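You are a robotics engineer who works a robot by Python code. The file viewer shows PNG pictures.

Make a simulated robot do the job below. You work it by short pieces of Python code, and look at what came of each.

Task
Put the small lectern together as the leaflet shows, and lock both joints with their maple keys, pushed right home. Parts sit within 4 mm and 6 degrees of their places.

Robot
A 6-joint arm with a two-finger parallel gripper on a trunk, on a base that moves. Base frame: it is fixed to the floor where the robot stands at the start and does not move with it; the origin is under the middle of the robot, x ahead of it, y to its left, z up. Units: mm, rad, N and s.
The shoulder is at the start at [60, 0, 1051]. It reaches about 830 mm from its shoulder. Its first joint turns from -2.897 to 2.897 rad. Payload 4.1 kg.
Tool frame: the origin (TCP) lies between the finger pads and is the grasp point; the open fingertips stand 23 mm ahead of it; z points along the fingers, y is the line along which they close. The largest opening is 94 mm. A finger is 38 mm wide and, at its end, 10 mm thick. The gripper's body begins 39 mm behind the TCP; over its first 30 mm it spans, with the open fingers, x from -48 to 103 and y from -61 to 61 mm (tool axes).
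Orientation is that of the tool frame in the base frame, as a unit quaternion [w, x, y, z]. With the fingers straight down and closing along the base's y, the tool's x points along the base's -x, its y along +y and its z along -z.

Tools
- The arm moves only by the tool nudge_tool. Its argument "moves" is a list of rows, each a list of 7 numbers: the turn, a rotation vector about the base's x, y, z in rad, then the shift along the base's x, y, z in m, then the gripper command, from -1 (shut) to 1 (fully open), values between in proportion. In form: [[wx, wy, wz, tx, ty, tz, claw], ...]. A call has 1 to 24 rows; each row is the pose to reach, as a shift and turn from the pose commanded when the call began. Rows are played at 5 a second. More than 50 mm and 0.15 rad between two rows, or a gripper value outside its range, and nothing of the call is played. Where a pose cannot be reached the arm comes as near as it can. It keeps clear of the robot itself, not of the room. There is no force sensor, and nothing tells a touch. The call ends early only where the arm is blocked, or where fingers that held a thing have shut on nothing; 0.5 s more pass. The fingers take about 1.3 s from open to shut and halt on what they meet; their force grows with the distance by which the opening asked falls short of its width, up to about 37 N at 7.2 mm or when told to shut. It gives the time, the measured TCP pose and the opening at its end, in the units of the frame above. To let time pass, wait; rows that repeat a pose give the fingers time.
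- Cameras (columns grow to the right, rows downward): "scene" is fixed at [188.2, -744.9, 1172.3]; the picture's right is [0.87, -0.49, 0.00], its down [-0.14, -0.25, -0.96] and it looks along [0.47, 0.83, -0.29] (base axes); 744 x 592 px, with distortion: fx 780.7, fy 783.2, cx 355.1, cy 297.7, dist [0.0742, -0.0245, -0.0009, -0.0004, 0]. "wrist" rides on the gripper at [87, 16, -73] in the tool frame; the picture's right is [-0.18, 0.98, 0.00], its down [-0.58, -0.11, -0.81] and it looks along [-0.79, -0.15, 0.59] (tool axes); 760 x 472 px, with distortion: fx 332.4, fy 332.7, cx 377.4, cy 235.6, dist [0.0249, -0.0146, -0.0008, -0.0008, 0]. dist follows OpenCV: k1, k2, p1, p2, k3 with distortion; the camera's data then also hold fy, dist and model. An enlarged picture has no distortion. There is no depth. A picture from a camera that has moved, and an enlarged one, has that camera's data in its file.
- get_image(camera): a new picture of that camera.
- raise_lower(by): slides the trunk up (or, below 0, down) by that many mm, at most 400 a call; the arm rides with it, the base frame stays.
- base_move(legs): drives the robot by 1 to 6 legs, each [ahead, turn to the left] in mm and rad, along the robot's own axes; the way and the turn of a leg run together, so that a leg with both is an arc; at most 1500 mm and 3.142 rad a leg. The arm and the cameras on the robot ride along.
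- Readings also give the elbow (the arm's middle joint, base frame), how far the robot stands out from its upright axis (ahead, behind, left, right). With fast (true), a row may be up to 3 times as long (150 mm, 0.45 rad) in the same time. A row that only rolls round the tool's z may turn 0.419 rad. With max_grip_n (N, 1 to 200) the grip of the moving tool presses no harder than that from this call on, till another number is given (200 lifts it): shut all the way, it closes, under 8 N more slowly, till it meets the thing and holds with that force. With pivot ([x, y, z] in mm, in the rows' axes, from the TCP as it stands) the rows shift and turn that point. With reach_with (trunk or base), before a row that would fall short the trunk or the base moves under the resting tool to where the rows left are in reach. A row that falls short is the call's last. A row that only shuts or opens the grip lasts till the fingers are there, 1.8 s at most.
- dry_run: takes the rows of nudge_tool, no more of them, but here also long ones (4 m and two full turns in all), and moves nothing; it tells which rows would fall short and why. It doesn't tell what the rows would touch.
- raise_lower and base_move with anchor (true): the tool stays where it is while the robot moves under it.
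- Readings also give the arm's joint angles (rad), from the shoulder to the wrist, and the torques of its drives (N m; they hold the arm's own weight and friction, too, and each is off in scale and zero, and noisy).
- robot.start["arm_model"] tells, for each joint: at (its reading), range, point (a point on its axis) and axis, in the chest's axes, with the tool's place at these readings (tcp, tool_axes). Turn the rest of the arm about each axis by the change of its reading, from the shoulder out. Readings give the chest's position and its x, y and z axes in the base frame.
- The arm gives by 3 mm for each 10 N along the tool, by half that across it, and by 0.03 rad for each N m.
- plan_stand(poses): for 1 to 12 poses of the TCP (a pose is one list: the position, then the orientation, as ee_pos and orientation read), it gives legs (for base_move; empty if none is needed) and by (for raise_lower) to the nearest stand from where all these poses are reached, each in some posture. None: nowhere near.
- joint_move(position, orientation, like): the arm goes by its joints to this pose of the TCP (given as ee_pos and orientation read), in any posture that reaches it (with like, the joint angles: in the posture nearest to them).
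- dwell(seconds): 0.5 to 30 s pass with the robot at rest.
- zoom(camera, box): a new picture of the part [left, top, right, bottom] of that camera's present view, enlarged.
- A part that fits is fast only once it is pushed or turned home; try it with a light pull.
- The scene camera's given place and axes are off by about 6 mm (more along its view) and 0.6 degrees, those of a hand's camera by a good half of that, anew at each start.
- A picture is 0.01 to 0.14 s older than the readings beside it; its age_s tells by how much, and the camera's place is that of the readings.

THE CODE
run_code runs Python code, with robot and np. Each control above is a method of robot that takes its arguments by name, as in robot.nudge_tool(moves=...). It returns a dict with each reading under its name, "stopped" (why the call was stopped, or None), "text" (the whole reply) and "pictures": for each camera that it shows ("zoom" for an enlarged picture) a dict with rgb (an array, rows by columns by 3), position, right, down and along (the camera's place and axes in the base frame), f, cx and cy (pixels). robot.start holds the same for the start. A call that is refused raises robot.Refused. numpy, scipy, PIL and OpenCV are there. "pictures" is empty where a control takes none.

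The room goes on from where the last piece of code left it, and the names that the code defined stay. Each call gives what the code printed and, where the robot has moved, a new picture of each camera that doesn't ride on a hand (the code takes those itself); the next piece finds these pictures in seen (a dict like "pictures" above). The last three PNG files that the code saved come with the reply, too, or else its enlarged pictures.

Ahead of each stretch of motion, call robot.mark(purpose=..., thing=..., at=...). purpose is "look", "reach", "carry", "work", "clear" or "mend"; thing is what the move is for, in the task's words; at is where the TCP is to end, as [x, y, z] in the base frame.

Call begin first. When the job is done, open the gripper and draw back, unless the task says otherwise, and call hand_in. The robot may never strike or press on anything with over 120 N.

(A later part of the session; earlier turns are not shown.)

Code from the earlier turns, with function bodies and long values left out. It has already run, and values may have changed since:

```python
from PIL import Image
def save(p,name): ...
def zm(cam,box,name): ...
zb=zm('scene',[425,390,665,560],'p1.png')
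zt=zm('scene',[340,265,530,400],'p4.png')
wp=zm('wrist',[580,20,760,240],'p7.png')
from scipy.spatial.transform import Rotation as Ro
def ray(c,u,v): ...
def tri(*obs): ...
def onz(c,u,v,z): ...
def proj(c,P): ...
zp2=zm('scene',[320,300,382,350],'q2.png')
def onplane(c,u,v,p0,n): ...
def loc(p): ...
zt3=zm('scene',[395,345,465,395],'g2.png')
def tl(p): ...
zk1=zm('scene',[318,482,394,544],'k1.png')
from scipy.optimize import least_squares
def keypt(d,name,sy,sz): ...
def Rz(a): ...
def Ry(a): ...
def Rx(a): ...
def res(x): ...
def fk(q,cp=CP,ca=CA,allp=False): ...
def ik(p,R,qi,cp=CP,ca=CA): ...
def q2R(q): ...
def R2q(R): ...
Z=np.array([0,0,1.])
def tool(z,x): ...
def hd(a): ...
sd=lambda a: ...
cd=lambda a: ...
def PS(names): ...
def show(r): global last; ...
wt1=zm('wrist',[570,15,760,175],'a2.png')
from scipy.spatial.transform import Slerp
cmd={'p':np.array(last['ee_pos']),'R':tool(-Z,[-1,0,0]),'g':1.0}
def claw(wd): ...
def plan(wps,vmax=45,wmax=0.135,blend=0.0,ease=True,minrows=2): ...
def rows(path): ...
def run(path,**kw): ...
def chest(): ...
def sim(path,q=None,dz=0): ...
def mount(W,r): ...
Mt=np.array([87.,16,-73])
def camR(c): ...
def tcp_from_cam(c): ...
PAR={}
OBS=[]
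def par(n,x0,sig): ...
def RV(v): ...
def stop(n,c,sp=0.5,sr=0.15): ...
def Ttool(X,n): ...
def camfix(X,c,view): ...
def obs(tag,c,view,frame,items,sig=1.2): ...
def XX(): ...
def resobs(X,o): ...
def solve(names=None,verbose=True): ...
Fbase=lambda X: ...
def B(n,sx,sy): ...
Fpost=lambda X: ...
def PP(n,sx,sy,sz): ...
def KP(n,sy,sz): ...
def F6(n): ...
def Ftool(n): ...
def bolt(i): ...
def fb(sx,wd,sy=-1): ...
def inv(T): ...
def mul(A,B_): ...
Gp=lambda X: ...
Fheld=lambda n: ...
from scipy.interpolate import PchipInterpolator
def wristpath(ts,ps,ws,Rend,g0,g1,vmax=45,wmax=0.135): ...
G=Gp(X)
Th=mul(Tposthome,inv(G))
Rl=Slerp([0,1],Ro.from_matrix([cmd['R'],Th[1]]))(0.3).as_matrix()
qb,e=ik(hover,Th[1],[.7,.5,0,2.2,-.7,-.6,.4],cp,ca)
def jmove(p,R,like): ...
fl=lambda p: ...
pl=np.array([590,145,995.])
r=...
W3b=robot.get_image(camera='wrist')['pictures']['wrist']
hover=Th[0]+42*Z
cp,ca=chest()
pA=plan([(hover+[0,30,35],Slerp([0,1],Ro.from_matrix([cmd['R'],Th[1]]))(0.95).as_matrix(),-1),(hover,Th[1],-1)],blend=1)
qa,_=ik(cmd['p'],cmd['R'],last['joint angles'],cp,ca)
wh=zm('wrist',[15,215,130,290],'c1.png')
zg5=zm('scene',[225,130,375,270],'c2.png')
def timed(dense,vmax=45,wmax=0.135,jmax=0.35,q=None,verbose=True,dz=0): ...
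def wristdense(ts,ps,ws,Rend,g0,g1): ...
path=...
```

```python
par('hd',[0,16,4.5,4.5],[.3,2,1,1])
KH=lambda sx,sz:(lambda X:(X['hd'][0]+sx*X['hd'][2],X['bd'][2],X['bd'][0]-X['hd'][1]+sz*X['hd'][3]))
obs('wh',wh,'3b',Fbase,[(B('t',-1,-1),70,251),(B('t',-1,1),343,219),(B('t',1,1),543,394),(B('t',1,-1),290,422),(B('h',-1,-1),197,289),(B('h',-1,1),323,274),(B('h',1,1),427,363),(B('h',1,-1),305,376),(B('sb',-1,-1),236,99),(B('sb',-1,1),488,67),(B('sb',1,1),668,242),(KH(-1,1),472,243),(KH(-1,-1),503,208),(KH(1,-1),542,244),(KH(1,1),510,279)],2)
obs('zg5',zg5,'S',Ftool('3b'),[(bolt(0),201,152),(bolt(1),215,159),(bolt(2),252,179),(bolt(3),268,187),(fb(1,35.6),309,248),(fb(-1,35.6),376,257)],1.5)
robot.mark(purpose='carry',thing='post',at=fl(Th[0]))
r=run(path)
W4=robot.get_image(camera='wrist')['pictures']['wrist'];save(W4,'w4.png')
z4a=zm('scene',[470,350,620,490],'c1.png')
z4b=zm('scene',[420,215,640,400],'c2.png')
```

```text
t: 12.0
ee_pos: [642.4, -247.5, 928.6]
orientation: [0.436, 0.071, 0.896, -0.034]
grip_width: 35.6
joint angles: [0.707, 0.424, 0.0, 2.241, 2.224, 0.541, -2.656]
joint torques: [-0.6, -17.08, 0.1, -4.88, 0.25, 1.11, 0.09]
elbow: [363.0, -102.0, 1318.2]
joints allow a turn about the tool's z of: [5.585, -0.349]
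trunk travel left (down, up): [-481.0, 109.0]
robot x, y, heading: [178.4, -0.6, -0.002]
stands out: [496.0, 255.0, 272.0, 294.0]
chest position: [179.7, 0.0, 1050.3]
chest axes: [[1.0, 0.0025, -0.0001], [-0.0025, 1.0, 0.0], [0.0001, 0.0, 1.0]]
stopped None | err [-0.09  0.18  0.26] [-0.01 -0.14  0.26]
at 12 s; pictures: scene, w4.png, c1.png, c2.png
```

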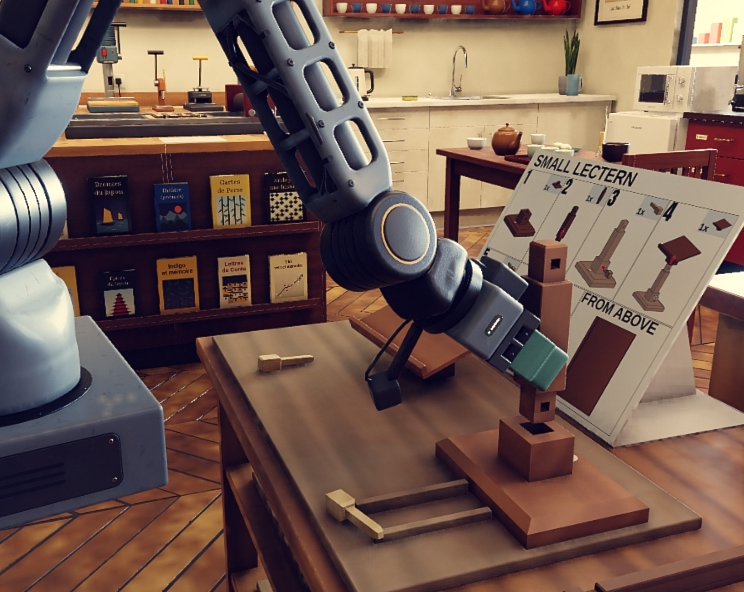

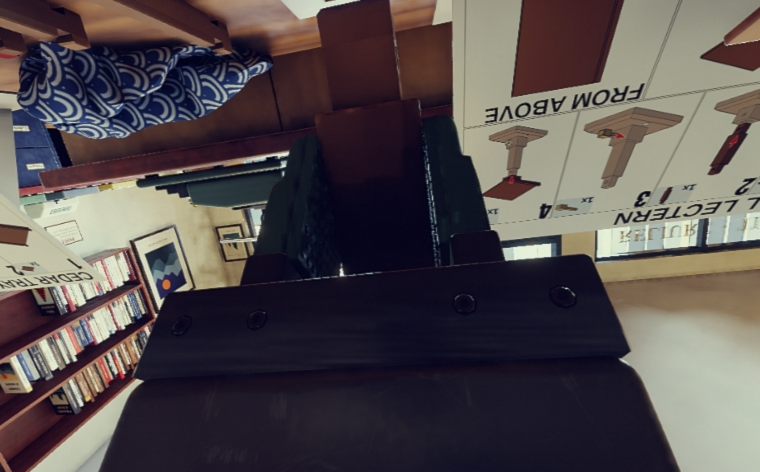

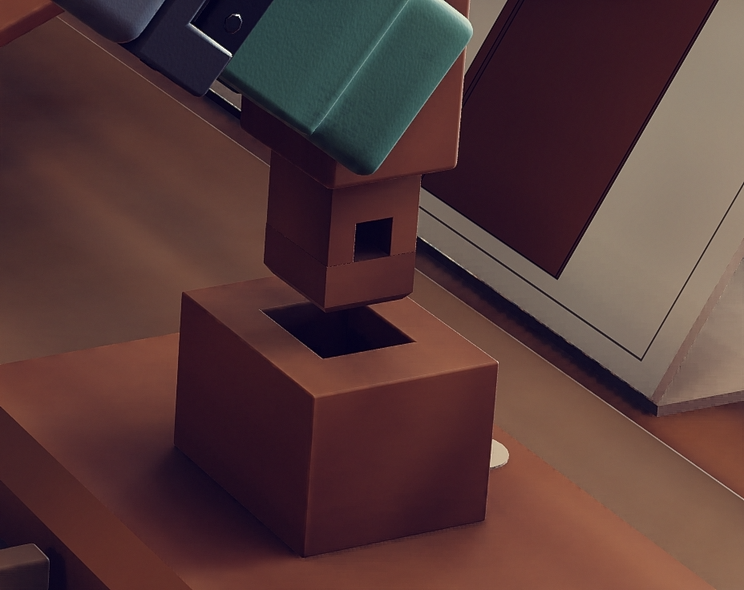

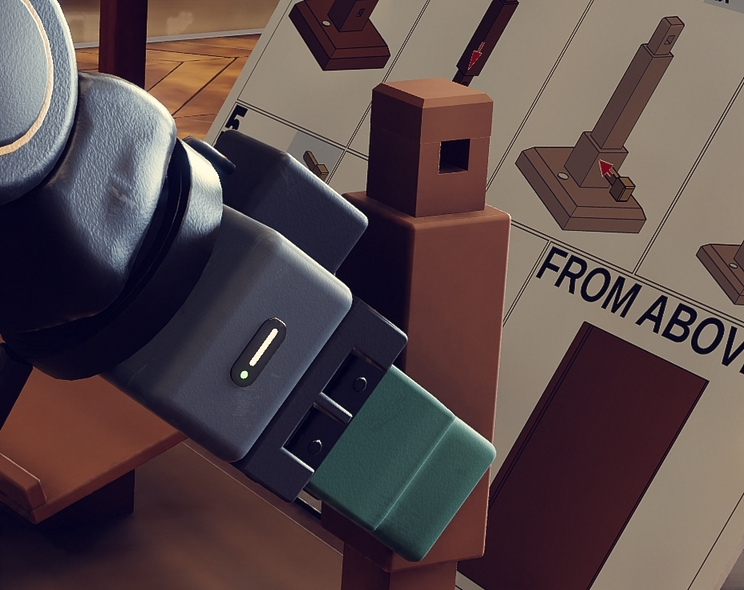

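```python
stop('4',W4,.6,.15)
for n in ('0','1','2','3','3b'): PAR['e'+n]['s']=np.array([.7]*3+[.15]*3)
obs('z4a',z4a,'S',Fheld('4'),[(PP('seam',-1,-1,1),327,267),(PP('seam',-1,-1,-1),416,252),(PP('seam',-1,1,1),266,225),(PP('c',-1,-1,1),324,307),(PP('c',-1,-1,-1),413,292),(PP('c',-1,1,1),263,263),(PP('h0',-1,-1,1),356,223),(PP('h0',-1,-1,-1),393,217),(PP('h1',-1,-1,-1),390,256),(PP('h1',-1,-1,1),353,263)])
obs('z4ab',z4a,'S',Fbase,[(B('t',-1,1),182,293),(B('t',-1,-1),315,397),(B('t',1,-1),498,362),(B('h',-1,1),261,310),(B('h',-1,-1),323,358),(B('h',1,-1),416,341),(B('sb',-1,-1),304,557),(B('sb',1,-1),485,520),(B('sb',-1,1),174,446)])
obs('z4b',z4b,'S',Fheld('4'),[(PP('h1',1,-1,1),441,141),(PP('h1',1,-1,-1),470,138),(PP('h0',1,-1,-1),468,170),(PP('h0',1,-1,1),439,173),(PP('root',1,-1,1),414,217),(PP('root',1,-1,-1),485,210),(PP('root',1,1,1),366,195),(PP('c',1,-1,1),421,108),(PP('c',1,-1,-1),493,101)])
solve();X=XX()
T=mul(inv(Fbase(X)),Fheld('4')(X));print(T, 'tip',T[0]-82*T[1][:,0]);print(np.degrees(Ro.from_matrix(T[1]@np.array([[0,0,-1],[0,1,0],[1,0,0.]]).T).as_rotvec()))
```

```text
sc [ 5.77  3.38  0.51  0.22 -0.   -0.01] +- [0.98 0.83 0.79 0.03 0.06 0.07]
wm [ 1.21  0.02 -2.09 -0.01 -0.44  0.09] +- [0.39 0.16 0.53 0.07 0.1  0.09]
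e0 [ 0.46 -0.06  0.14  0.04 -0.01 -0.  ] +- [0.48 0.53 0.41 0.07 0.08 0.08]
e1 [ 0.23  0.48  0.58 -0.01 -0.01  0.  ] +- [0.47 0.47 0.37 0.08 0.09 0.09]
e2 [-0.11  0.44  0.38  0.06  0.    0.01] +- [0.45 0.49 0.41 0.12 0.1  0.09]
mat [791.71] +- [0.58]
base [ 662.17 -250.83   -9.39] +- [0.57 0.44 0.09]
bd [59.59 22.67 26.79 11.52 12.53 21.79 60.   84.99 13.59  9.04] +- [0.2  0.07 0.08 0.08 0.09 0.21 0.12 0.12 0.26 0.13]
post [653.74 209.65  -9.08] +- [0.54 0.54 0.15]
pd [15.9  17.85 11.04 11.97 79.98 81.95 10.63  9.49 70.43 61.49  4.49] +- [0.1  0.09 0.07 0.07 0.11 0.13 0.12 0.18 0.09 0.11 0.07]
kd [16.03 16.02 28.18  3.21  2.04  8.15  8.09 47.76  6.04  5.49] +- [0.07 0.08 0.13 0.11 0.11 0.13 0.14 0.14 0.12 0.13]
kA [ 482.67 -218.7   801.19  -86.37   -3.92    0.01] +- [0.53 0.43 0.61 0.13 0.13 0.37]
kB [578.04 139.87 799.23  -1.05   4.97   0.05] +- [0.52 0.54 0.57 0.15 0.14 0.46]
gd [ 26.17  39.39  21.6  -48.2   10.03  62.97 -32.81] +- [0.31 0.17 0.14 0.51 0.11 0.59 0.51]
e3 [ 0.61 -0.93 -1.36  0.02 -0.05 -0.01] +- [0.46 0.52 0.43 0.13 0.11 0.1 ]
pg [ 1.86  1.18 -1.52 -0.04  0.07  0.05] +- [0.33 0.15 0.53 0.18 0.15 0.12]
e3b [-0.8   0.01 -0.28 -0.01 -0.01 -0.07] +- [0.45 0.57 0.37 0.08 0.11 0.09]
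hd [ 0.07 15.99  4.61  4.31] +- [0.17 0.22 0.17 0.18]
e4 [-0.36 -0.03  0.19 -0.11  0.03  0.01] +- [0.53 0.5  0.43 0.13 0.13 0.14]
{'zb': 0.9, 'wb': 0.7, 'wb1': 0.5, 'zp1': 1.6, 'zp2': 1.0, 'wp2': 1.0, 'kAS': 0.6, 'kA0': 0.5, 'kBS': 1.2, 'kB0': 1.0, 'wk3': 0.6, 'zg': 0.3, 'zg1': 0.3, 'zg1t': 0.4, 'zg3': 0.4, 'wg1': 0.4, 'wg2': 0.8, 'wk4': 0.6, 'zg4': 0.5, 'wp3': 1.4, 'zg4p': 0.5, 'wh': 0.9, 'zg5': 0.3, 'z4a': 0.7, 'z4ab': 0.9, 'z4b': 0.5}
(array([ -0.55,   0.44, 151.08]), array([[ 0., -0., -1.],
       [ 0.,  1., -0.],
       [ 1., -0.,  0.]])) tip [-0.58  0.39 69.08]
[-0.04  0.01  0.14]
at 12 s; pictures: none, as the robot has not moved
```

```python
bp,bR=Fbase(X);Xb=bR[:,0];Yb=bR[:,1];SC=bp+X['bd'][0]*Z
p0=cmd['p']+0.55*Xb-0.4*Yb;R0=cmd['R'];phome=p0-41.5*Z
robot.mark(purpose='work',thing='post',at=fl(phome))
r=run([(p0-d*Z,R0,-1) for d in (4,8,12,17,24,31,37,41,43.5,44.5)])
W5=robot.get_image(camera='wrist')['pictures']['wrist'];save(W5,'w4.png')
z5a=zm('scene',[470,350,620,490],'c1.png')
```

```text
t: 14.0
ee_pos: [644.2, -248.3, 888.3]
orientation: [0.437, 0.072, 0.896, -0.035]
grip_width: 35.6
joint angles: [0.707, 0.553, 0.0, 2.222, 2.354, 0.616, -2.812]
joint torques: [-1.06, -12.5, 0.32, -2.57, -0.03, -0.01, 0.12]
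elbow: [390.0, -126.1, 1298.8]
joints allow a turn about the tool's z of: [5.76, -0.175]
trunk travel left (down, up): [-481.0, 109.0]
robot x, y, heading: [178.3, -0.6, -0.002]
stands out: [496.0, 255.0, 272.0, 294.0]
chest position: [179.2, 0.3, 1050.5]
chest axes: [[1.0, 0.0025, 0.0005], [-0.0025, 1.0, -0.0003], [-0.0005, 0.0003, 1.0]]
stopped None | err [ 1.23 -0.14  4.46] [-0.07 -0.24  0.12]
at 14 s; pictures: scene, w4.png, c1.png
```

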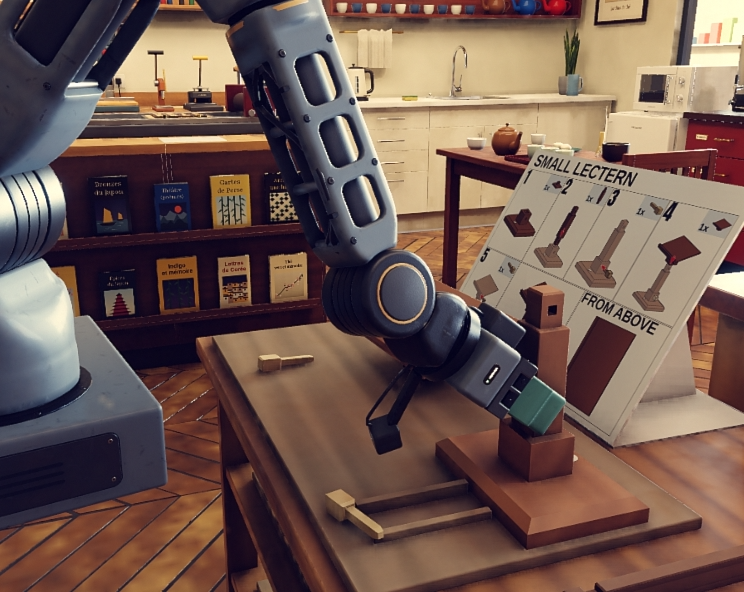

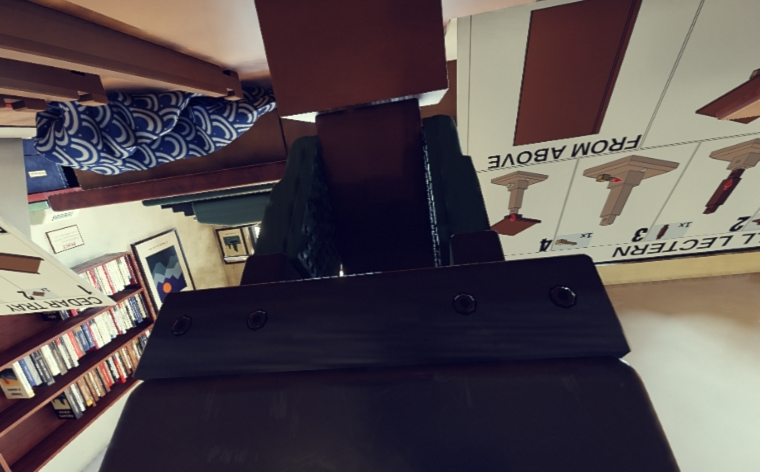

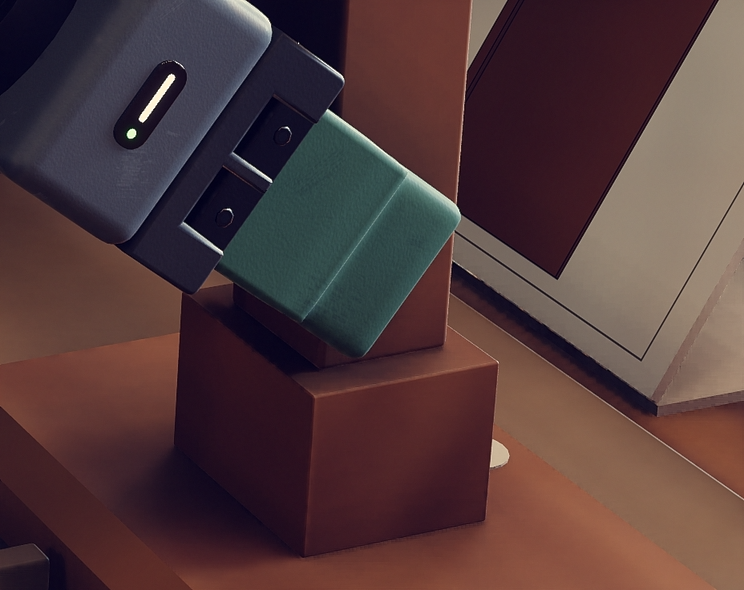

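```python
from PIL import ImageDraw
def overlay(c,view,sets,name,gain=1.0):
    X=XX();c2=camfix(X,c,view);im=Image.fromarray((255*(c['rgb']/255.)**(1/gain)).astype(np.uint8));d=ImageDraw.Draw(im)
    for T,pts,col in sets:
        P=np.array([f(X) if callable(f) else f for f in pts],float)@T[1].T+T[0]
        uv=proj(c2,P);print(uv.round(1).tolist())
        for u,v in uv: d.ellipse([u-1.5,v-1.5,u+1.5,v+1.5],fill=col)
    im.save(name)
z5b=zm('scene',[505,275,595,347],'c2.png')
w5=zm('wrist',[270,70,460,140],'c3.png')
Tposthome=(SC+50*Z,np.stack([Z,Yb,-Xb],1))
tp=[PP('h1',1,-1,1),PP('h1',1,-1,-1),PP('h0',1,-1,-1),PP('h0',1,-1,1),PP('root',1,-1,1),PP('root',1,-1,-1),PP('root',1,1,1),PP('c',1,-1,1),PP('c',1,-1,-1)]
overlay(z5b,'S',[(Tposthome,tp,'cyan')],'c2.png',1.4)
Image.fromarray((255*(w5['rgb']/255.)**(1/1.8)).astype(np.uint8)).save('c3.png')
```

```text
[[360.5, 254.6], [433.6, 245.8], [427.5, 326.5], [354.6, 335.6], [293.8, 446.0], [472.3, 422.5], [171.5, 378.8], [312.8, 173.6], [493.3, 152.7]]
at 14 s; pictures: c2.png, c3.png
```

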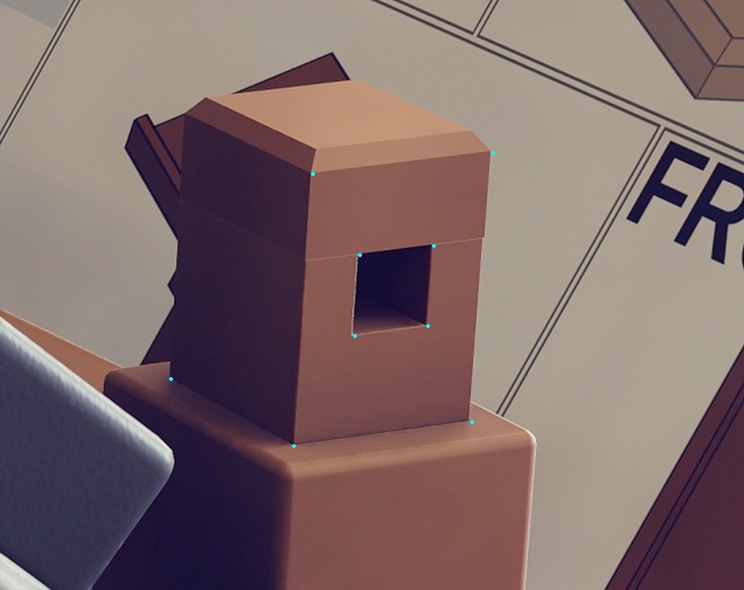

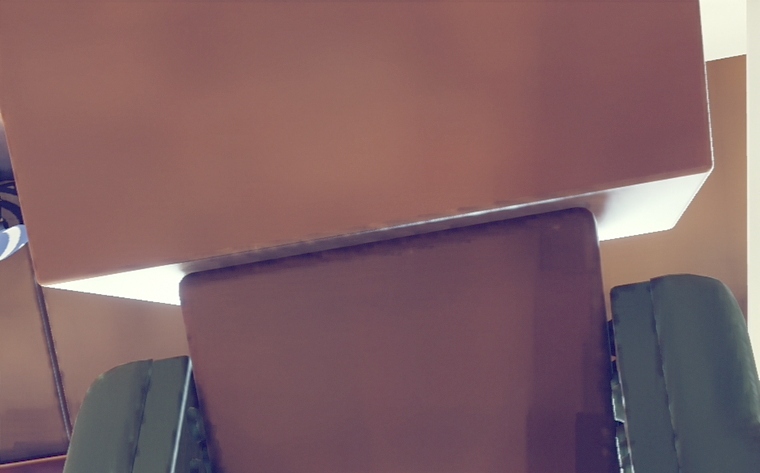

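```python
stop('5',W5,.7,.15)
obs('w5',w5,'5',Fbase,[(B('t',-1,-1),36,285),(B('t',-1,1),714,169),(B('t',1,1),673,229)],2)
obs('z5a',z5a,'S',Ftool('5'),[(fb(1,35.6),225,217),(fb(-1,35.6),284,135)],1.5)
# desk top frame: origin at block's bottom centre, +X toward the ledge, +Y key side
par('top',[738,30,175],20);par('td',[20,62,70,100,6,7,9,0],[.5,2,1,1,.3,1,1,2])
Ftop=lambda X:(np.r_[X['top'][:2],X['mat']],Rz(X['top'][2]))
def TP(n,sx,sy):
    def f(X):
        a,h,l,w_,t,lw,lh,o=X['td'];u=np.array([cd(a),0,-sd(a)]);nn_=np.array([sd(a),0,cd(a)]);c=np.array([0,0,h])+o*u
        if n=='blk': return (sx*X['bd'][1],sy*X['bd'][2],0)
        e=.35
        s,k={'pt':(sx*(l-e),t-e),'pb':(sx*(l-e),e),'lo':(l-e,t+lh-e),'li':(l-lw+e,t+lh-e),'lr':(l-lw+e,t+e)}[n]
        return c+s*u+k*nn_+np.array([0,sy*(w_-e),0])
    return f
obs('zt',zt,'S',Ftop,[(TP('pt',-1,1),708,250),(TP('pb',-1,1),711,263),(TP('pt',-1,-1),375,89)],1.5)
obs('zt3',zt3,'S',Ftop,[(TP('blk',1,1),300,419),(TP('blk',-1,1),632,357),(TP('blk',1,-1),85,267),(TP('pb',1,1),306,395),(TP('lo',1,1),272,281),(TP('li',1,1),321,248),(TP('lr',1,1),343,320)],2.5)
obs('zp2t',zp2,'S',Ftop,[(TP('lo',1,-1),341,216),(TP('li',1,-1),393,187),(TP('pb',1,-1),378,317)],2.5)
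obs('wt1',wt1,'1',Ftop,[(TP('pt',-1,-1),697,404),(TP('li',1,1),305,95)],1.5)
obs('wpt',wp,'0',Ftop,[(TP('pt',-1,-1),557,463)],1.5)
solve(verbose=False);X=XX();print({k:X[k] for k in('top','td','mat','base','kA','kB','e5')});print({o[0]:round(float(np.sqrt(np.mean(resobs(X,o)**2))*o[5]),1) for o in OBS[-7:]})
bp,bR=Fbase(X);Xb=bR[:,0];Yb=bR[:,1];SC=bp+X['bd'][0]*Z;mz=X['mat'][0]
czb=camfix(X,zb,'S');czk=camfix(X,zk1,'S');KA=F6('kA')(X)
b=onz(czb,134,352,mz);t=onplane(czb,135,319,b,Yb);print('bar1',b,t,t[2]-mz,onz(czb,124,309,t[2]))
b2=onz(czk,468,312,mz);t2=onplane(czk,383,221,b2,Yb);t3=onz(czk,361,177,t2[2]);print(b2,t2,t3,t2[2]-mz,KA[1].T@(t2-KA[0]),KA[1].T@(t3-KA[0]))
def keygrip(th,back,depth):
    """tool pose in key frame; forward fingertip corner 'back' mm behind the head's front and 'depth' above the key axis"""
    R=tool([cd(th),0,-sd(th)],[-1,0,0]);return (np.array([-back,0,depth])-R@np.array([-19,0,23]),R)
GA=keygrip(70,1.2,7.5);TA=mul(KA,GA);print(TA)
for s in (-19,-7,0,19): pt=TA[0]+TA[1]@np.array([s,0,23]);print(s,pt[2]-mz,KA[1].T@(pt-KA[0]))
Khome=(SC-16*Z+X['bd'][2]*Yb,np.stack([-Yb,Xb,Z],1));TAh=mul(Khome,GA)
TT=Ftop(X);a,h,l,w_,t,lw,lh,o=X['td'];u=np.array([cd(a),0,-sd(a)]);n_=np.array([sd(a),0,cd(a)])
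GT=(np.array([0,0,h])+(o+l-lw/2)*u+(t+0.7+23)*n_,tool(-n_,[0,-1,0]))
Tophome=(SC+100*Z,bR)
KB=F6('kB')(X);GB=keygrip(90,1.2,-6)
K2home=(SC+116*Z+X['bd'][2]*Yb,np.stack([-Yb,Z,-Xb],1));print(np.linalg.det(K2home[1]))
sh=lambda T,d:(T[0]+d,T[1])
poses={'A pick':(TA,[-1.2,.4,2.2]),'A pre':(sh(TAh,58*Yb),[-.5,.7,2]),'A in':(TAh,[-.5,.7,2]),'top pick':(mul(TT,GT),[-.4,.2,2.1]),'top above':(sh(mul(Tophome,GT),48*Z),[0,1.7,-1.8]),'top place':(mul(Tophome,GT),[0,1.7,-1.8]),'B pick':(mul(KB,GB),[0,.4,.4]),'B pre':(sh(mul(K2home,GB),58*Yb),[2.7,1.4,-1.5]),'B in':(mul(K2home,GB),[2.7,1.4,-1.5])}
cp,ca=chest()
for dz in (40,0,-100,-200):
    print(dz)
    for n,(T,wj) in poses.items():
        q,e=ik(T[0],T[1],np.r_[0.2,.6,0,1.6,wj],cp+[0,0,dz],ca);print('  ',n,T[0].round(0),q,round(e,1))
```

```text
{'top': array([738.48,  31.05, 174.93]), 'td': array([ 19.78,  60.79,  69.74, 100.38,   5.77,   7.51,   9.35,  -1.78]), 'mat': array([791.77]), 'base': array([ 662.22, -250.78,   -9.36]), 'kA': array([ 482.73, -218.7 ,  801.24,  -86.36,   -3.91,    0.03]), 'kB': array([578.06, 139.9 , 799.29,  -1.04,   4.96,   0.06]), 'e5': array([-0.58, -0.03,  0.26, -0.09,  0.05, -0.01])}
{'w5': 0.9, 'z5a': 0.5, 'zt': 0.7, 'zt3': 1.8, 'zp2t': 2.0, 'wt1': 0.9, 'wpt': 0.9}
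bar1 [ 601.11 -231.64  791.77] [ 600.95 -231.61  802.79] 11.017935618019692 [ 601.66 -225.33  802.79]
[ 500.57 -216.98  791.77] [ 492.4  -215.63  802.96] [ 494.33 -208.14  802.96] 11.188911013138295 [-2.33  9.85  1.88] [-9.67 12.26  2.38]
(array([ 480.91, -190.36,  821.96]), array([[-0.06,  1.  ,  0.03],
       [ 0.91,  0.06, -0.4 ],
       [-0.41,  0.  , -0.91]]))
-19 16.8670659658178 [-1.2  0.   7.5]
-7 12.002644849956368 [-12.48   0.     3.4 ]
0 9.16506586570381 [-19.05  -0.     1.  ]
19 1.4630657655899313 [-36.91   0.    -5.5 ]
1.0
40
   A pick [ 481. -190.  822.] [ 0.46  0.64  0.    2.46 -1.96  0.38  3.  ] 2.5
   A pre [ 680. -141.  858.] [ 0.18  0.78  0.    1.79 -0.57  0.66  2.03] 0.0
   A in [ 671. -198.  858.] [ 0.3   0.79  0.    1.77 -0.59  0.62  1.92] 0.0
   top pick [668.  37. 859.] [-0.11  0.61  0.    2.13 -0.77  0.08  2.54] 0.0
   top above [ 732. -262. 1066.] [ 0.46  0.97  0.    0.73 -0.09  1.78 -1.88] 0.0
   top place [ 732. -262. 1018.] [ 0.46  0.99  0.    0.83 -0.09  1.66 -1.86] 0.0
   B pick [559. 140. 818.] [-0.39  0.69  0.    2.14  0.14  0.39  0.29] 0.0
   B pre [ 663. -144.  967.] [ 0.44  0.71  0.    2.41  2.86  1.55 -1.55] 1.5
   B in [ 653. -202.  967.] [ 0.62  0.73  0.    2.34  2.68  1.5  -1.52] 0.0
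0
   A pick [ 481. -190.  822.] [ 0.46  0.48  0.    2.5  -1.71  0.35  2.73] 0.0
   A pre [ 680. -141.  858.] [ 0.18  0.68  0.    1.81 -0.52  0.72  1.96] 0.0
   A in [ 671. -198.  858.] [ 0.31  0.69  0.    1.79 -0.54  0.69  1.85] 0.0
   top pick [668.  37. 859.] [-0.11  0.5   0.    2.15 -0.34  0.16  2.1 ] 0.0
   top above [ 732. -262. 1066.] [ 0.47  0.99  0.    0.58 -0.09  1.91 -1.89] 0.0
   top place [ 732. -262. 1018.] [ 0.46  0.97  0.    0.75 -0.09  1.76 -1.87] 0.0
   B pick [559. 140. 818.] [-0.39  0.57  0.    2.17  0.11  0.48  0.31] 0.0
   B pre [ 663. -144.  967.] [ 0.44  0.55  0.    2.46  2.86  1.44 -1.52] 1.0
   B in [ 653. -202.  967.] [ 0.62  0.58  0.    2.39  2.68  1.41 -1.48] 0.0
-100
   A pick [ 481. -190.  822.] [ 0.47  0.1   0.    2.52 -0.86  0.46  1.81] 0.0
   A pre [ 680. -141.  858.] [ 0.18  0.48  0.    1.78 -0.42  0.92  1.82] 0.0
   A in [ 671. -198.  858.] [ 0.31  0.49  0.    1.76 -0.43  0.89  1.7 ] 0.0
   top pick [668.  37. 859.] [-0.11  0.25  0.    2.12 -0.12  0.43  1.88] 0.0
   top above [ 732. -262. 1066.] [ 0.47  0.87  0.    0.5  -0.1   2.01 -1.91] 26.9
   top place [ 732. -262. 1018.] [ 0.47  0.96  0.    0.47 -0.1   2.01 -1.9 ] 9.7
   B pick [559. 140. 818.] [-0.39  0.29  0.    2.17  0.07  0.75  0.35] 0.0
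   B pre [ 663. -144.  967.] [ 0.44  0.18  0.    2.5   2.84  1.12 -1.42] 0.0
   B in [ 653. -202.  967.] [ 0.63  0.23  0.    2.43  2.63  1.13 -1.32] 0.0
-200
   A pick [ 481. -190.  822.] [ 0.47 -0.18  0.    2.42 -0.51  0.76  1.39] 0.0
   A pre [ 680. -141.  858.] [ 0.19  0.34  0.    1.66 -0.36  1.16  1.7 ] 0.0
   A in [ 671. -198.  858.] [ 0.31  0.36  0.    1.64 -0.37  1.12  1.58] 0.0
   top pick [668.  37. 859.] [-0.1   0.08  0.    2.   -0.08  0.73  1.82] 0.0
   top above [ 732. -262. 1066.] [ 0.47  0.73  0.    0.49 -0.12  2.01 -1.93] 68.9
   top place [ 732. -262. 1018.] [ 0.47  0.8   0.    0.5  -0.11  2.01 -1.92] 47.8
   B pick [559. 140. 818.] [-0.38  0.09  0.    2.08  0.06  1.05  0.37] 0.0
   B pre [ 663. -144.  967.] [ 0.44 -0.11  0.    2.41  2.73  0.77 -1.25] 0.0
   B in [ 653. -202.  967.] [ 0.63 -0.05  0.    2.35  2.49  0.84 -1.09] 0.0
at 14 s; pictures: none, as the robot has not moved
```

```python
def boxpts(lo,hi,st=5):
    g=[np.linspace(a,b,max(2,int(np.ceil((b-a)/st))+1)) for a,b in zip(lo,hi)]
    P=np.stack(np.meshgrid(*g,indexing='ij'),-1).reshape(-1,3);m=np.any(np.isclose(P,lo)|np.isclose(P,hi),1);return P[m]
def gparts(wd):
    h=wd/2;f=np.vstack([boxpts([-19,h,2],[19,h+10,23],3),boxpts([-19,h,-28],[19,h+14,2],3),boxpts([-20,h,-50],[20,h+16,-28])])
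    return {'fing':np.vstack([f,f*[1,-1,1]]),'body':boxpts([-27,-48,-92],[27,48,-39]),'bump':boxpts([-48,-18,-88],[-27,18,-44]),'cam':boxpts([70,-2,-98],[110,36,-56]),'wrist':boxpts([-42,-42,-215],[42,42,-92],10)}
def bdist(P,T,lo,hi):
    Q=(P-T[0])@T[1];d=np.maximum(np.array(lo)-Q,Q-np.array(hi));return (np.linalg.norm(np.maximum(d,0),axis=1)+np.minimum(d.max(1),0)).min()
def topboxes(T):
    return {'tblk':(T,[-23,-27,0],[23,27,62]),'plate':(mul(T,(np.array([0,0,h_])+o_*u_,np.stack([u_,[0,1,0],n_],1))),[-70,-100,0],[70,100,6]),'ledge':(mul(T,(np.array([0,0,h_])+o_*u_,np.stack([u_,[0,1,0],n_],1))),[62.5,-100,6],[70,100,15.3])}
h_,o_,u_=h,o,u
WORLD={'mat':((bp,bR),[-225,-900,-40],[400,560,0]),'foot':((bp,bR),[-60,-85,0],[60,85,14]),'foot2':((bp,bR),[-54,-79,0],[54,79,22]),'sock':((bp,bR),[-22.7,-26.8,0],[22.7,26.8,60]),'post':((bp,bR),[-16,-18,60],[16,18,160]),'tenon':((bp,bR),[-11,-12,160],[11,12,192]),'bar1':((bp,bR),[-173,8,0],[-63,15,11])}
WORLD.update(topboxes(TT))
def clear(path,extra=None,thr=25):
    for i,(p,R,g) in enumerate(path):
        gp=gparts(max((g+1)*47,extra['w'] if extra and 'w' in extra else 0))
        if extra: gp.update({k:v for k,v in extra.items() if k!='w'})
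        o=[(round(float(bdist(P@R.T+p,*b)),1),a,k) for a,P in gp.items() for k,b in WORLD.items()]
        o=sorted(x for x in o if x[0]<thr)[:4]
        if o: print(i,o)
DZ=130
save_cmd=dict(cmd)
cmd.update(p=phome+0.5*Z,g=claw(56))
pre=TA[0]+(DZ+42)*Z
dense=wristdense([.2,.5,.78,1],[phome-45*R0[:,2],np.array([565,-232,950]),np.array([520,-212,982]),pre],[[2.2,.62,-2.6],[1.2,.33,-1.3],[0,.45,.5],[-.6,.65,1.5]],TA[1],claw(56),claw(36))
path=timed(dense);clear(path)
cmd.update(save_cmd)
path=[(phome+0.5*Z,R0,-1),(phome+0.5*Z,R0,claw(56))]+path
print(len(path),robot.dry_run(moves=rows(path+[(TA[0]+DZ*Z,TA[1],0)]))['text'])
```

```text
end [ 0.47 -0.12  0.    2.46 -0.57  0.67  1.47] 1.7154721966074496e-13
[ 626. -246.  901.] [ 0.78 -0.13 -0.62] [ 0.73  0.49  0.    2.28  2.3   0.62 -2.74]
[ 599. -241.  922.] [ 0.76 -0.09 -0.64] [ 0.79  0.38  0.    2.34  2.09  0.59 -2.46]
[ 587. -238.  932.] [ 0.69 -0.06 -0.72] [ 0.79  0.31  0.    2.34  1.83  0.49 -2.13]
[ 578. -236.  940.] [ 0.62 -0.07 -0.78] [ 0.77  0.25  0.    2.34  1.56  0.39 -1.79]
[ 569. -233.  947.] [ 0.56 -0.1  -0.83] [ 0.76  0.2   0.    2.34  1.31  0.34 -1.45]
[ 560. -230.  954.] [ 0.51 -0.1  -0.85] [ 0.75  0.16  0.    2.35  1.06  0.33 -1.11]
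[ 551. -227.  961.] [ 0.47 -0.1  -0.88] [ 0.74  0.12  0.    2.35  0.83  0.35 -0.77]
[ 544. -224.  967.] [ 0.42 -0.11 -0.9 ] [ 0.73  0.09  0.    2.35  0.6   0.37 -0.42]
[ 536. -220.  973.] [ 0.36 -0.14 -0.92] [ 0.7   0.05  0.    2.35  0.37  0.39 -0.08]
[ 527. -216.  978.] [ 0.3  -0.17 -0.94] [0.67 0.02 0.   2.36 0.15 0.42 0.26]
[ 517. -211.  983.] [ 0.24 -0.22 -0.94] [ 0.64 -0.02  0.    2.38 -0.05  0.46  0.58]
[ 506. -205.  987.] [ 0.18 -0.27 -0.95] [ 0.59 -0.06  0.    2.4  -0.24  0.51  0.89]
[ 495. -198.  991.] [ 0.11 -0.33 -0.94] [ 0.54 -0.09  0.    2.43 -0.41  0.58  1.18]
[ 485. -193.  993.] [ 0.05 -0.38 -0.92] [ 0.5  -0.11  0.    2.45 -0.52  0.64  1.38]
[ 481. -190.  994.] [ 0.03 -0.4  -0.91] [ 0.47 -0.12  0.    2.46 -0.57  0.67  1.47]
0 [(7.6, 'fing', 'post'), (20.7, 'fing', 'sock')]
1 [(17.1, 'fing', 'post')]
17 every row is in reach
at 14 s; pictures: scene
```

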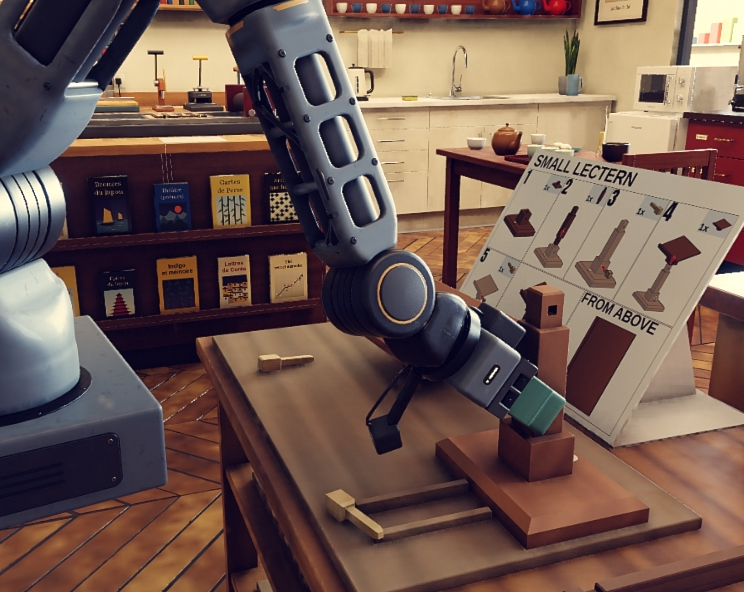

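```python
full=[(phome,R0,-1),(phome,R0,claw(56))]+[(p,R,claw(56)) for p,R,g in path[2:4]]+path[4:]
robot.mark(purpose='clear',thing='post',at=fl(full[3][0]))
r=run(full[:4])
assert r['stopped'] is None
robot.mark(purpose='reach',thing='maple key',at=fl(TA[0]))
r=run(full[4:])
assert r['stopped'] is None
def trunk(by):
    r=robot.raise_lower(by=by);show(r);cmd['p']=cmd['p']+by*Z
    print('stopped',r['stopped'],'| err',np.array(r['ee_pos'])-cmd['p'],np.degrees(Ro.from_matrix(q2R(r['orientation'])@cmd['R'].T).as_rotvec()));return r
r=trunk(-DZ)
W6=robot.get_image(camera='wrist')['pictures']['wrist'];save(W6,'w4.png')
z6=zm('scene',[255,370,455,550],'c1.png')
```

```text
t: 16.0
ee_pos: [601.9, -238.9, 921.3]
orientation: [0.421, 0.13, 0.898, 0.013]
grip_width: 56.4
joint angles: [0.782, 0.374, 0.0, 2.344, 2.112, 0.583, -2.491]
joint torques: [-1.3, -15.67, 0.25, -4.28, 0.02, 0.68, 0.18]
elbow: [343.0, -104.3, 1327.3]
joints allow a turn about the tool's z of: [5.411, -0.524]
trunk travel left (down, up): [-481.0, 109.0]
robot x, y, heading: [178.4, -0.6, -0.002]
stands out: [458.0, 255.0, 272.0, 290.0]
chest position: [179.7, 0.0, 1050.2]
chest axes: [[1.0, 0.0025, 0.0], [-0.0025, 1.0, 0.0], [0.0, 0.0, 1.0]]
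stopped None | err [ 2.72  1.78 -0.67] [-0.16  0.12  0.17]
t: 19.1
ee_pos: [481.7, -190.5, 992.8]
orientation: [0.153, 0.666, 0.716, -0.143]
grip_width: 35.4
joint angles: [0.468, -0.122, 0.0, 2.466, -0.604, 0.665, 1.492]
joint torques: [-0.49, -8.0, 0.09, -6.36, -0.23, -0.09, 0.13]
elbow: [238.2, -2.5, 1362.7]
joints allow a turn about the tool's z of: [1.396, -4.363]
trunk travel left (down, up): [-481.0, 109.0]
robot x, y, heading: [178.4, -0.6, -0.002]
stands out: [350.0, 255.0, 272.0, 268.0]
chest position: [179.6, 0.0, 1050.3]
chest axes: [[1.0, 0.0025, 0.0], [-0.0025, 1.0, 0.0], [0.0, 0.0, 1.0]]
stopped None | err [ 0.79 -0.14 -1.16] [-0.27  0.07  0.49]
t: 21.3
ee_pos: [482.1, -190.1, 865.1]
orientation: [0.152, 0.667, 0.716, -0.142]
grip_width: 35.4
joint angles: [0.468, -0.122, 0.0, 2.464, -0.602, 0.667, 1.489]
joint torques: [-1.02, -7.58, 0.31, -5.74, -0.38, -0.17, 0.17]
elbow: [237.7, -1.4, 1237.1]
trunk travel left (down, up): [-351.0, 239.0]
robot x, y, heading: [178.4, -0.6, -0.002]
stands out: [350.0, 255.0, 272.0, 268.0]
chest position: [179.6, -0.2, 921.3]
chest axes: [[1.0, 0.0026, 0.0], [-0.0026, 1.0, 0.0], [0.0, 0.0, 1.0]]
stopped None | err [1.19 0.26 1.14] [-0.09  0.06  0.41]
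at 21 s; pictures: scene, w4.png, c1.png
```

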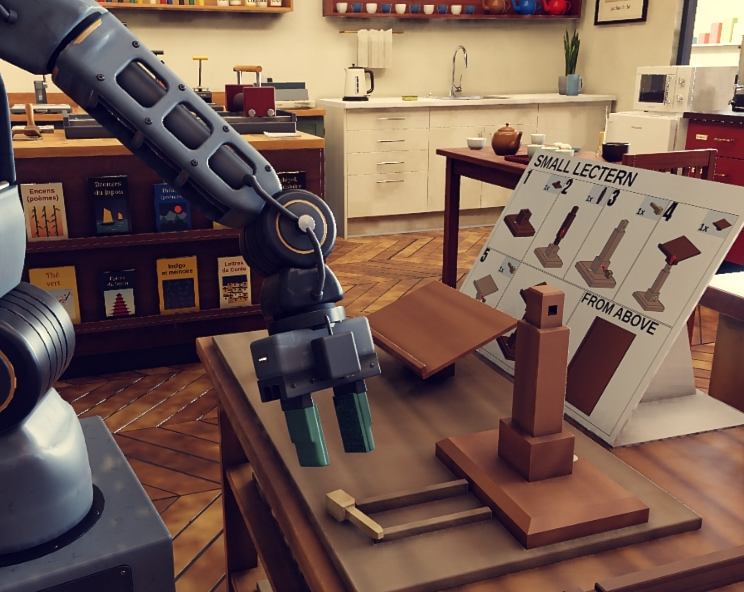

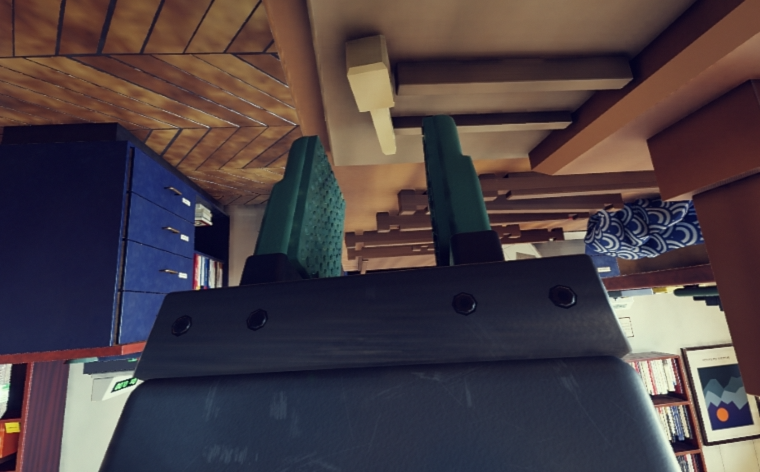

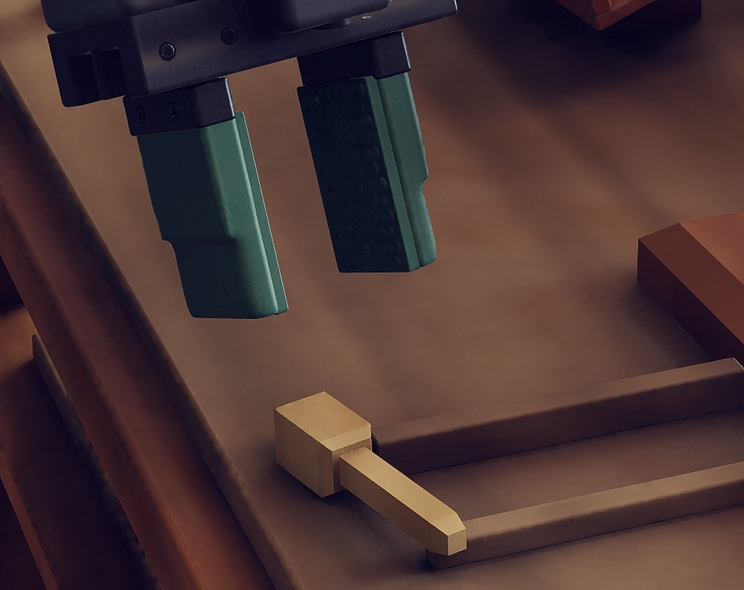

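```python
w6=zm('wrist',[325,25,435,160],'c1.png')
stop('6',W6,.7,.15);X=XX()
kp=[KP('hrr',-1,1),KP('hrr',1,1),KP('hrr',1,-1),KP('hrr',-1,-1),KP('hr',-1,1),KP('hr',1,1),KP('hf',-1,1),KP('hf',1,1),KP('s1',-1,1),KP('s1',1,1)]
overlay(w6,'6',[(F6('kA')(X),kp,'red')],'c1.png',1.3)
def boltm(i): return lambda X:np.array(bolt(i)(X))*[-1,1,1]
overlay(z6,'S',[(Ttool(X,'6'),[boltm(3),boltm(2),fb(1,35.4),fb(-1,35.4),(-19,17.7,23),(19,17.7,23),(-19,-17.7,23)],'red')],'c2.png',1.5)
```

```text
[[265.1, 154.2], [382.3, 132.7], [374.2, 36.8], [260.4, 59.0], [257.1, 181.1], [399.6, 155.4], [302.6, 307.0], [425.1, 286.9], [384.0, 447.4], [432.6, 440.4]]
[[171.1, 53.9], [232.7, 38.3], [143.5, 117.0], [177.4, 112.6], [410.7, 275.5], [338.9, 276.1], [295.5, 312.6]]
at 21 s; pictures: c1.png, c2.png
```

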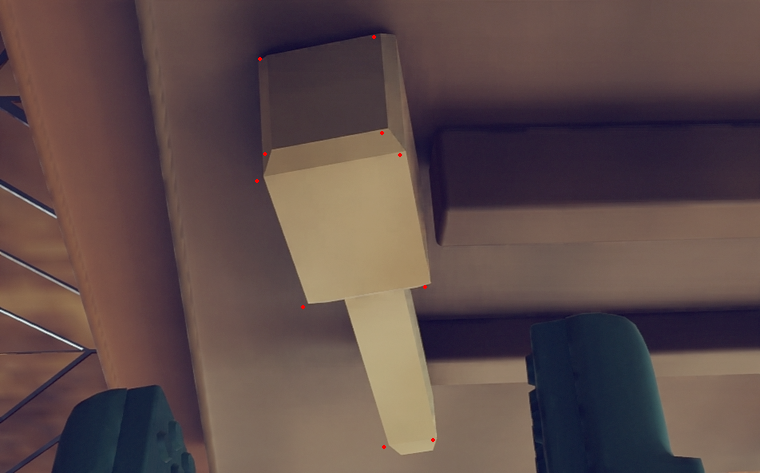

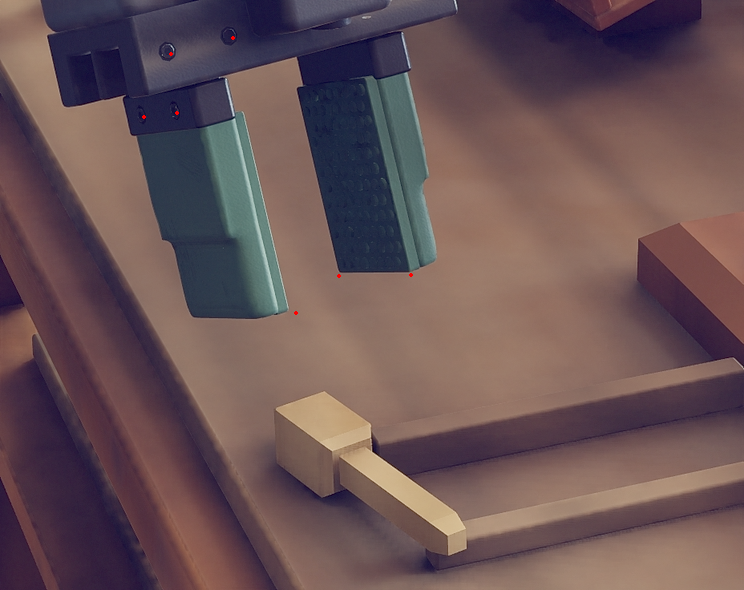

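```python
obs('w6',w6,'6',F6('kA'),[(KP('hrr',-1,1),272,150),(KP('hrr',1,1),389,128),(KP('hrr',1,-1),381,33),(KP('hrr',-1,-1),268,55),(KP('hr',-1,1),264,177),(KP('hr',1,1),406,151),(KP('hf',-1,1),308,303),(KP('hf',1,1),430,283),(KP('s1',-1,1),388,444),(KP('s1',1,1),437,437)],1.5)
obs('z6',z6,'S',Ftool('6'),[(boltm(3),168,51),(boltm(2),229,35),(fb(1,35.4),141,114),(fb(-1,35.4),174,110)],1.2)
def report(n,keys,k=3):
    X=XX();print({k_:X[k_] for k_ in keys});print({o[0]:round(float(np.sqrt(np.mean(resobs(X,o)**2))*o[5]),1) for o in OBS[-k:]})
    T=Ttool(X,n);dp=T[0]-cmd['p'];dR=T[1]@cmd['R'].T;print('true - cmd',dp,np.degrees(Ro.from_matrix(dR).as_rotvec()));return X,dp,dR
solve(verbose=False);X,dp,dR=report('6',['mat','base','kA','e6','wm','sc'])
KA=F6('kA')(X);mz=X['mat'][0];TA=mul(KA,GA)
for s in (-19,-7,0,19): pt=TA[0]+TA[1]@np.array([s,0,23]);print(s,pt[2]-mz,KA[1].T@(pt-KA[0]))
```

```text
{'mat': array([791.69]), 'base': array([ 662.38, -250.83,   -9.34]), 'kA': array([ 482.89, -218.77,  801.1 ,  -86.37,   -3.93,    0.08]), 'e6': array([-0.53,  0.36,  0.6 , -0.  ,  0.03, -0.  ]), 'wm': array([ 1.3 , -0.03, -2.2 ,  0.01, -0.43,  0.06]), 'sc': array([ 5.86,  3.17,  0.33,  0.21, -0.04,  0.  ])}
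{'wpt': 0.9, 'w6': 0.3, 'z6': 0.4}
true - cmd [ 0.65 -0.05  0.22] [-0.14 -0.02  0.46]
-19 16.81257440230854 [-1.2 -0.   7.5]
-7 11.944749013036471 [-12.48  -0.     3.4 ]
0 9.105184202627811 [-19.05  -0.     1.  ]
19 1.3977940029470801 [-36.91  -0.    -5.5 ]
at 21 s; pictures: none, as the robot has not moved
```

```python
robot.mark(purpose='reach',thing='maple key',at=fl(TA[0]))
pt_,Rt_=TA[0]-dp,dR.T@TA[1]
path=[(pt_+30*Z,Rt_,claw(32)),(pt_+13*Z,Rt_,claw(28)),(pt_+3.5*Z,Rt_,claw(28)),(pt_,Rt_,claw(28)),(pt_,Rt_,-1)]
r=run(path)
W7=robot.get_image(camera='wrist')['pictures']['wrist'];save(W7,'w4.png')
z7=zm('scene',[270,425,430,555],'c1.png')
w7=zm('wrist',[310,100,440,250],'c2.png')
```

```text
t: 23.4
ee_pos: [482.2, -190.6, 820.9]
orientation: [0.153, 0.669, 0.713, -0.143]
grip_width: 14.8
joint angles: [0.466, 0.002, 0.0, 2.506, -0.754, 0.541, 1.682]
joint torques: [-1.1, -9.37, -0.2, -4.73, -0.24, -0.04, 0.13]
elbow: [274.7, -16.8, 1233.7]
joints allow a turn about the tool's z of: [1.222, -4.712]
trunk travel left (down, up): [-351.0, 239.0]
robot x, y, heading: [178.4, -0.6, -0.002]
stands out: [350.0, 255.0, 272.0, 268.0]
chest position: [179.6, -0.2, 921.3]
chest axes: [[1.0, 0.0026, 0.0], [-0.0026, 1.0, 0.0], [0.0, 0.0, 1.0]]
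stopped None | err [ 1.79 -0.22 -0.7 ] [-0.39 -0.01  0.49]
at 23 s; pictures: scene, w4.png, c1.png, c2.png
```

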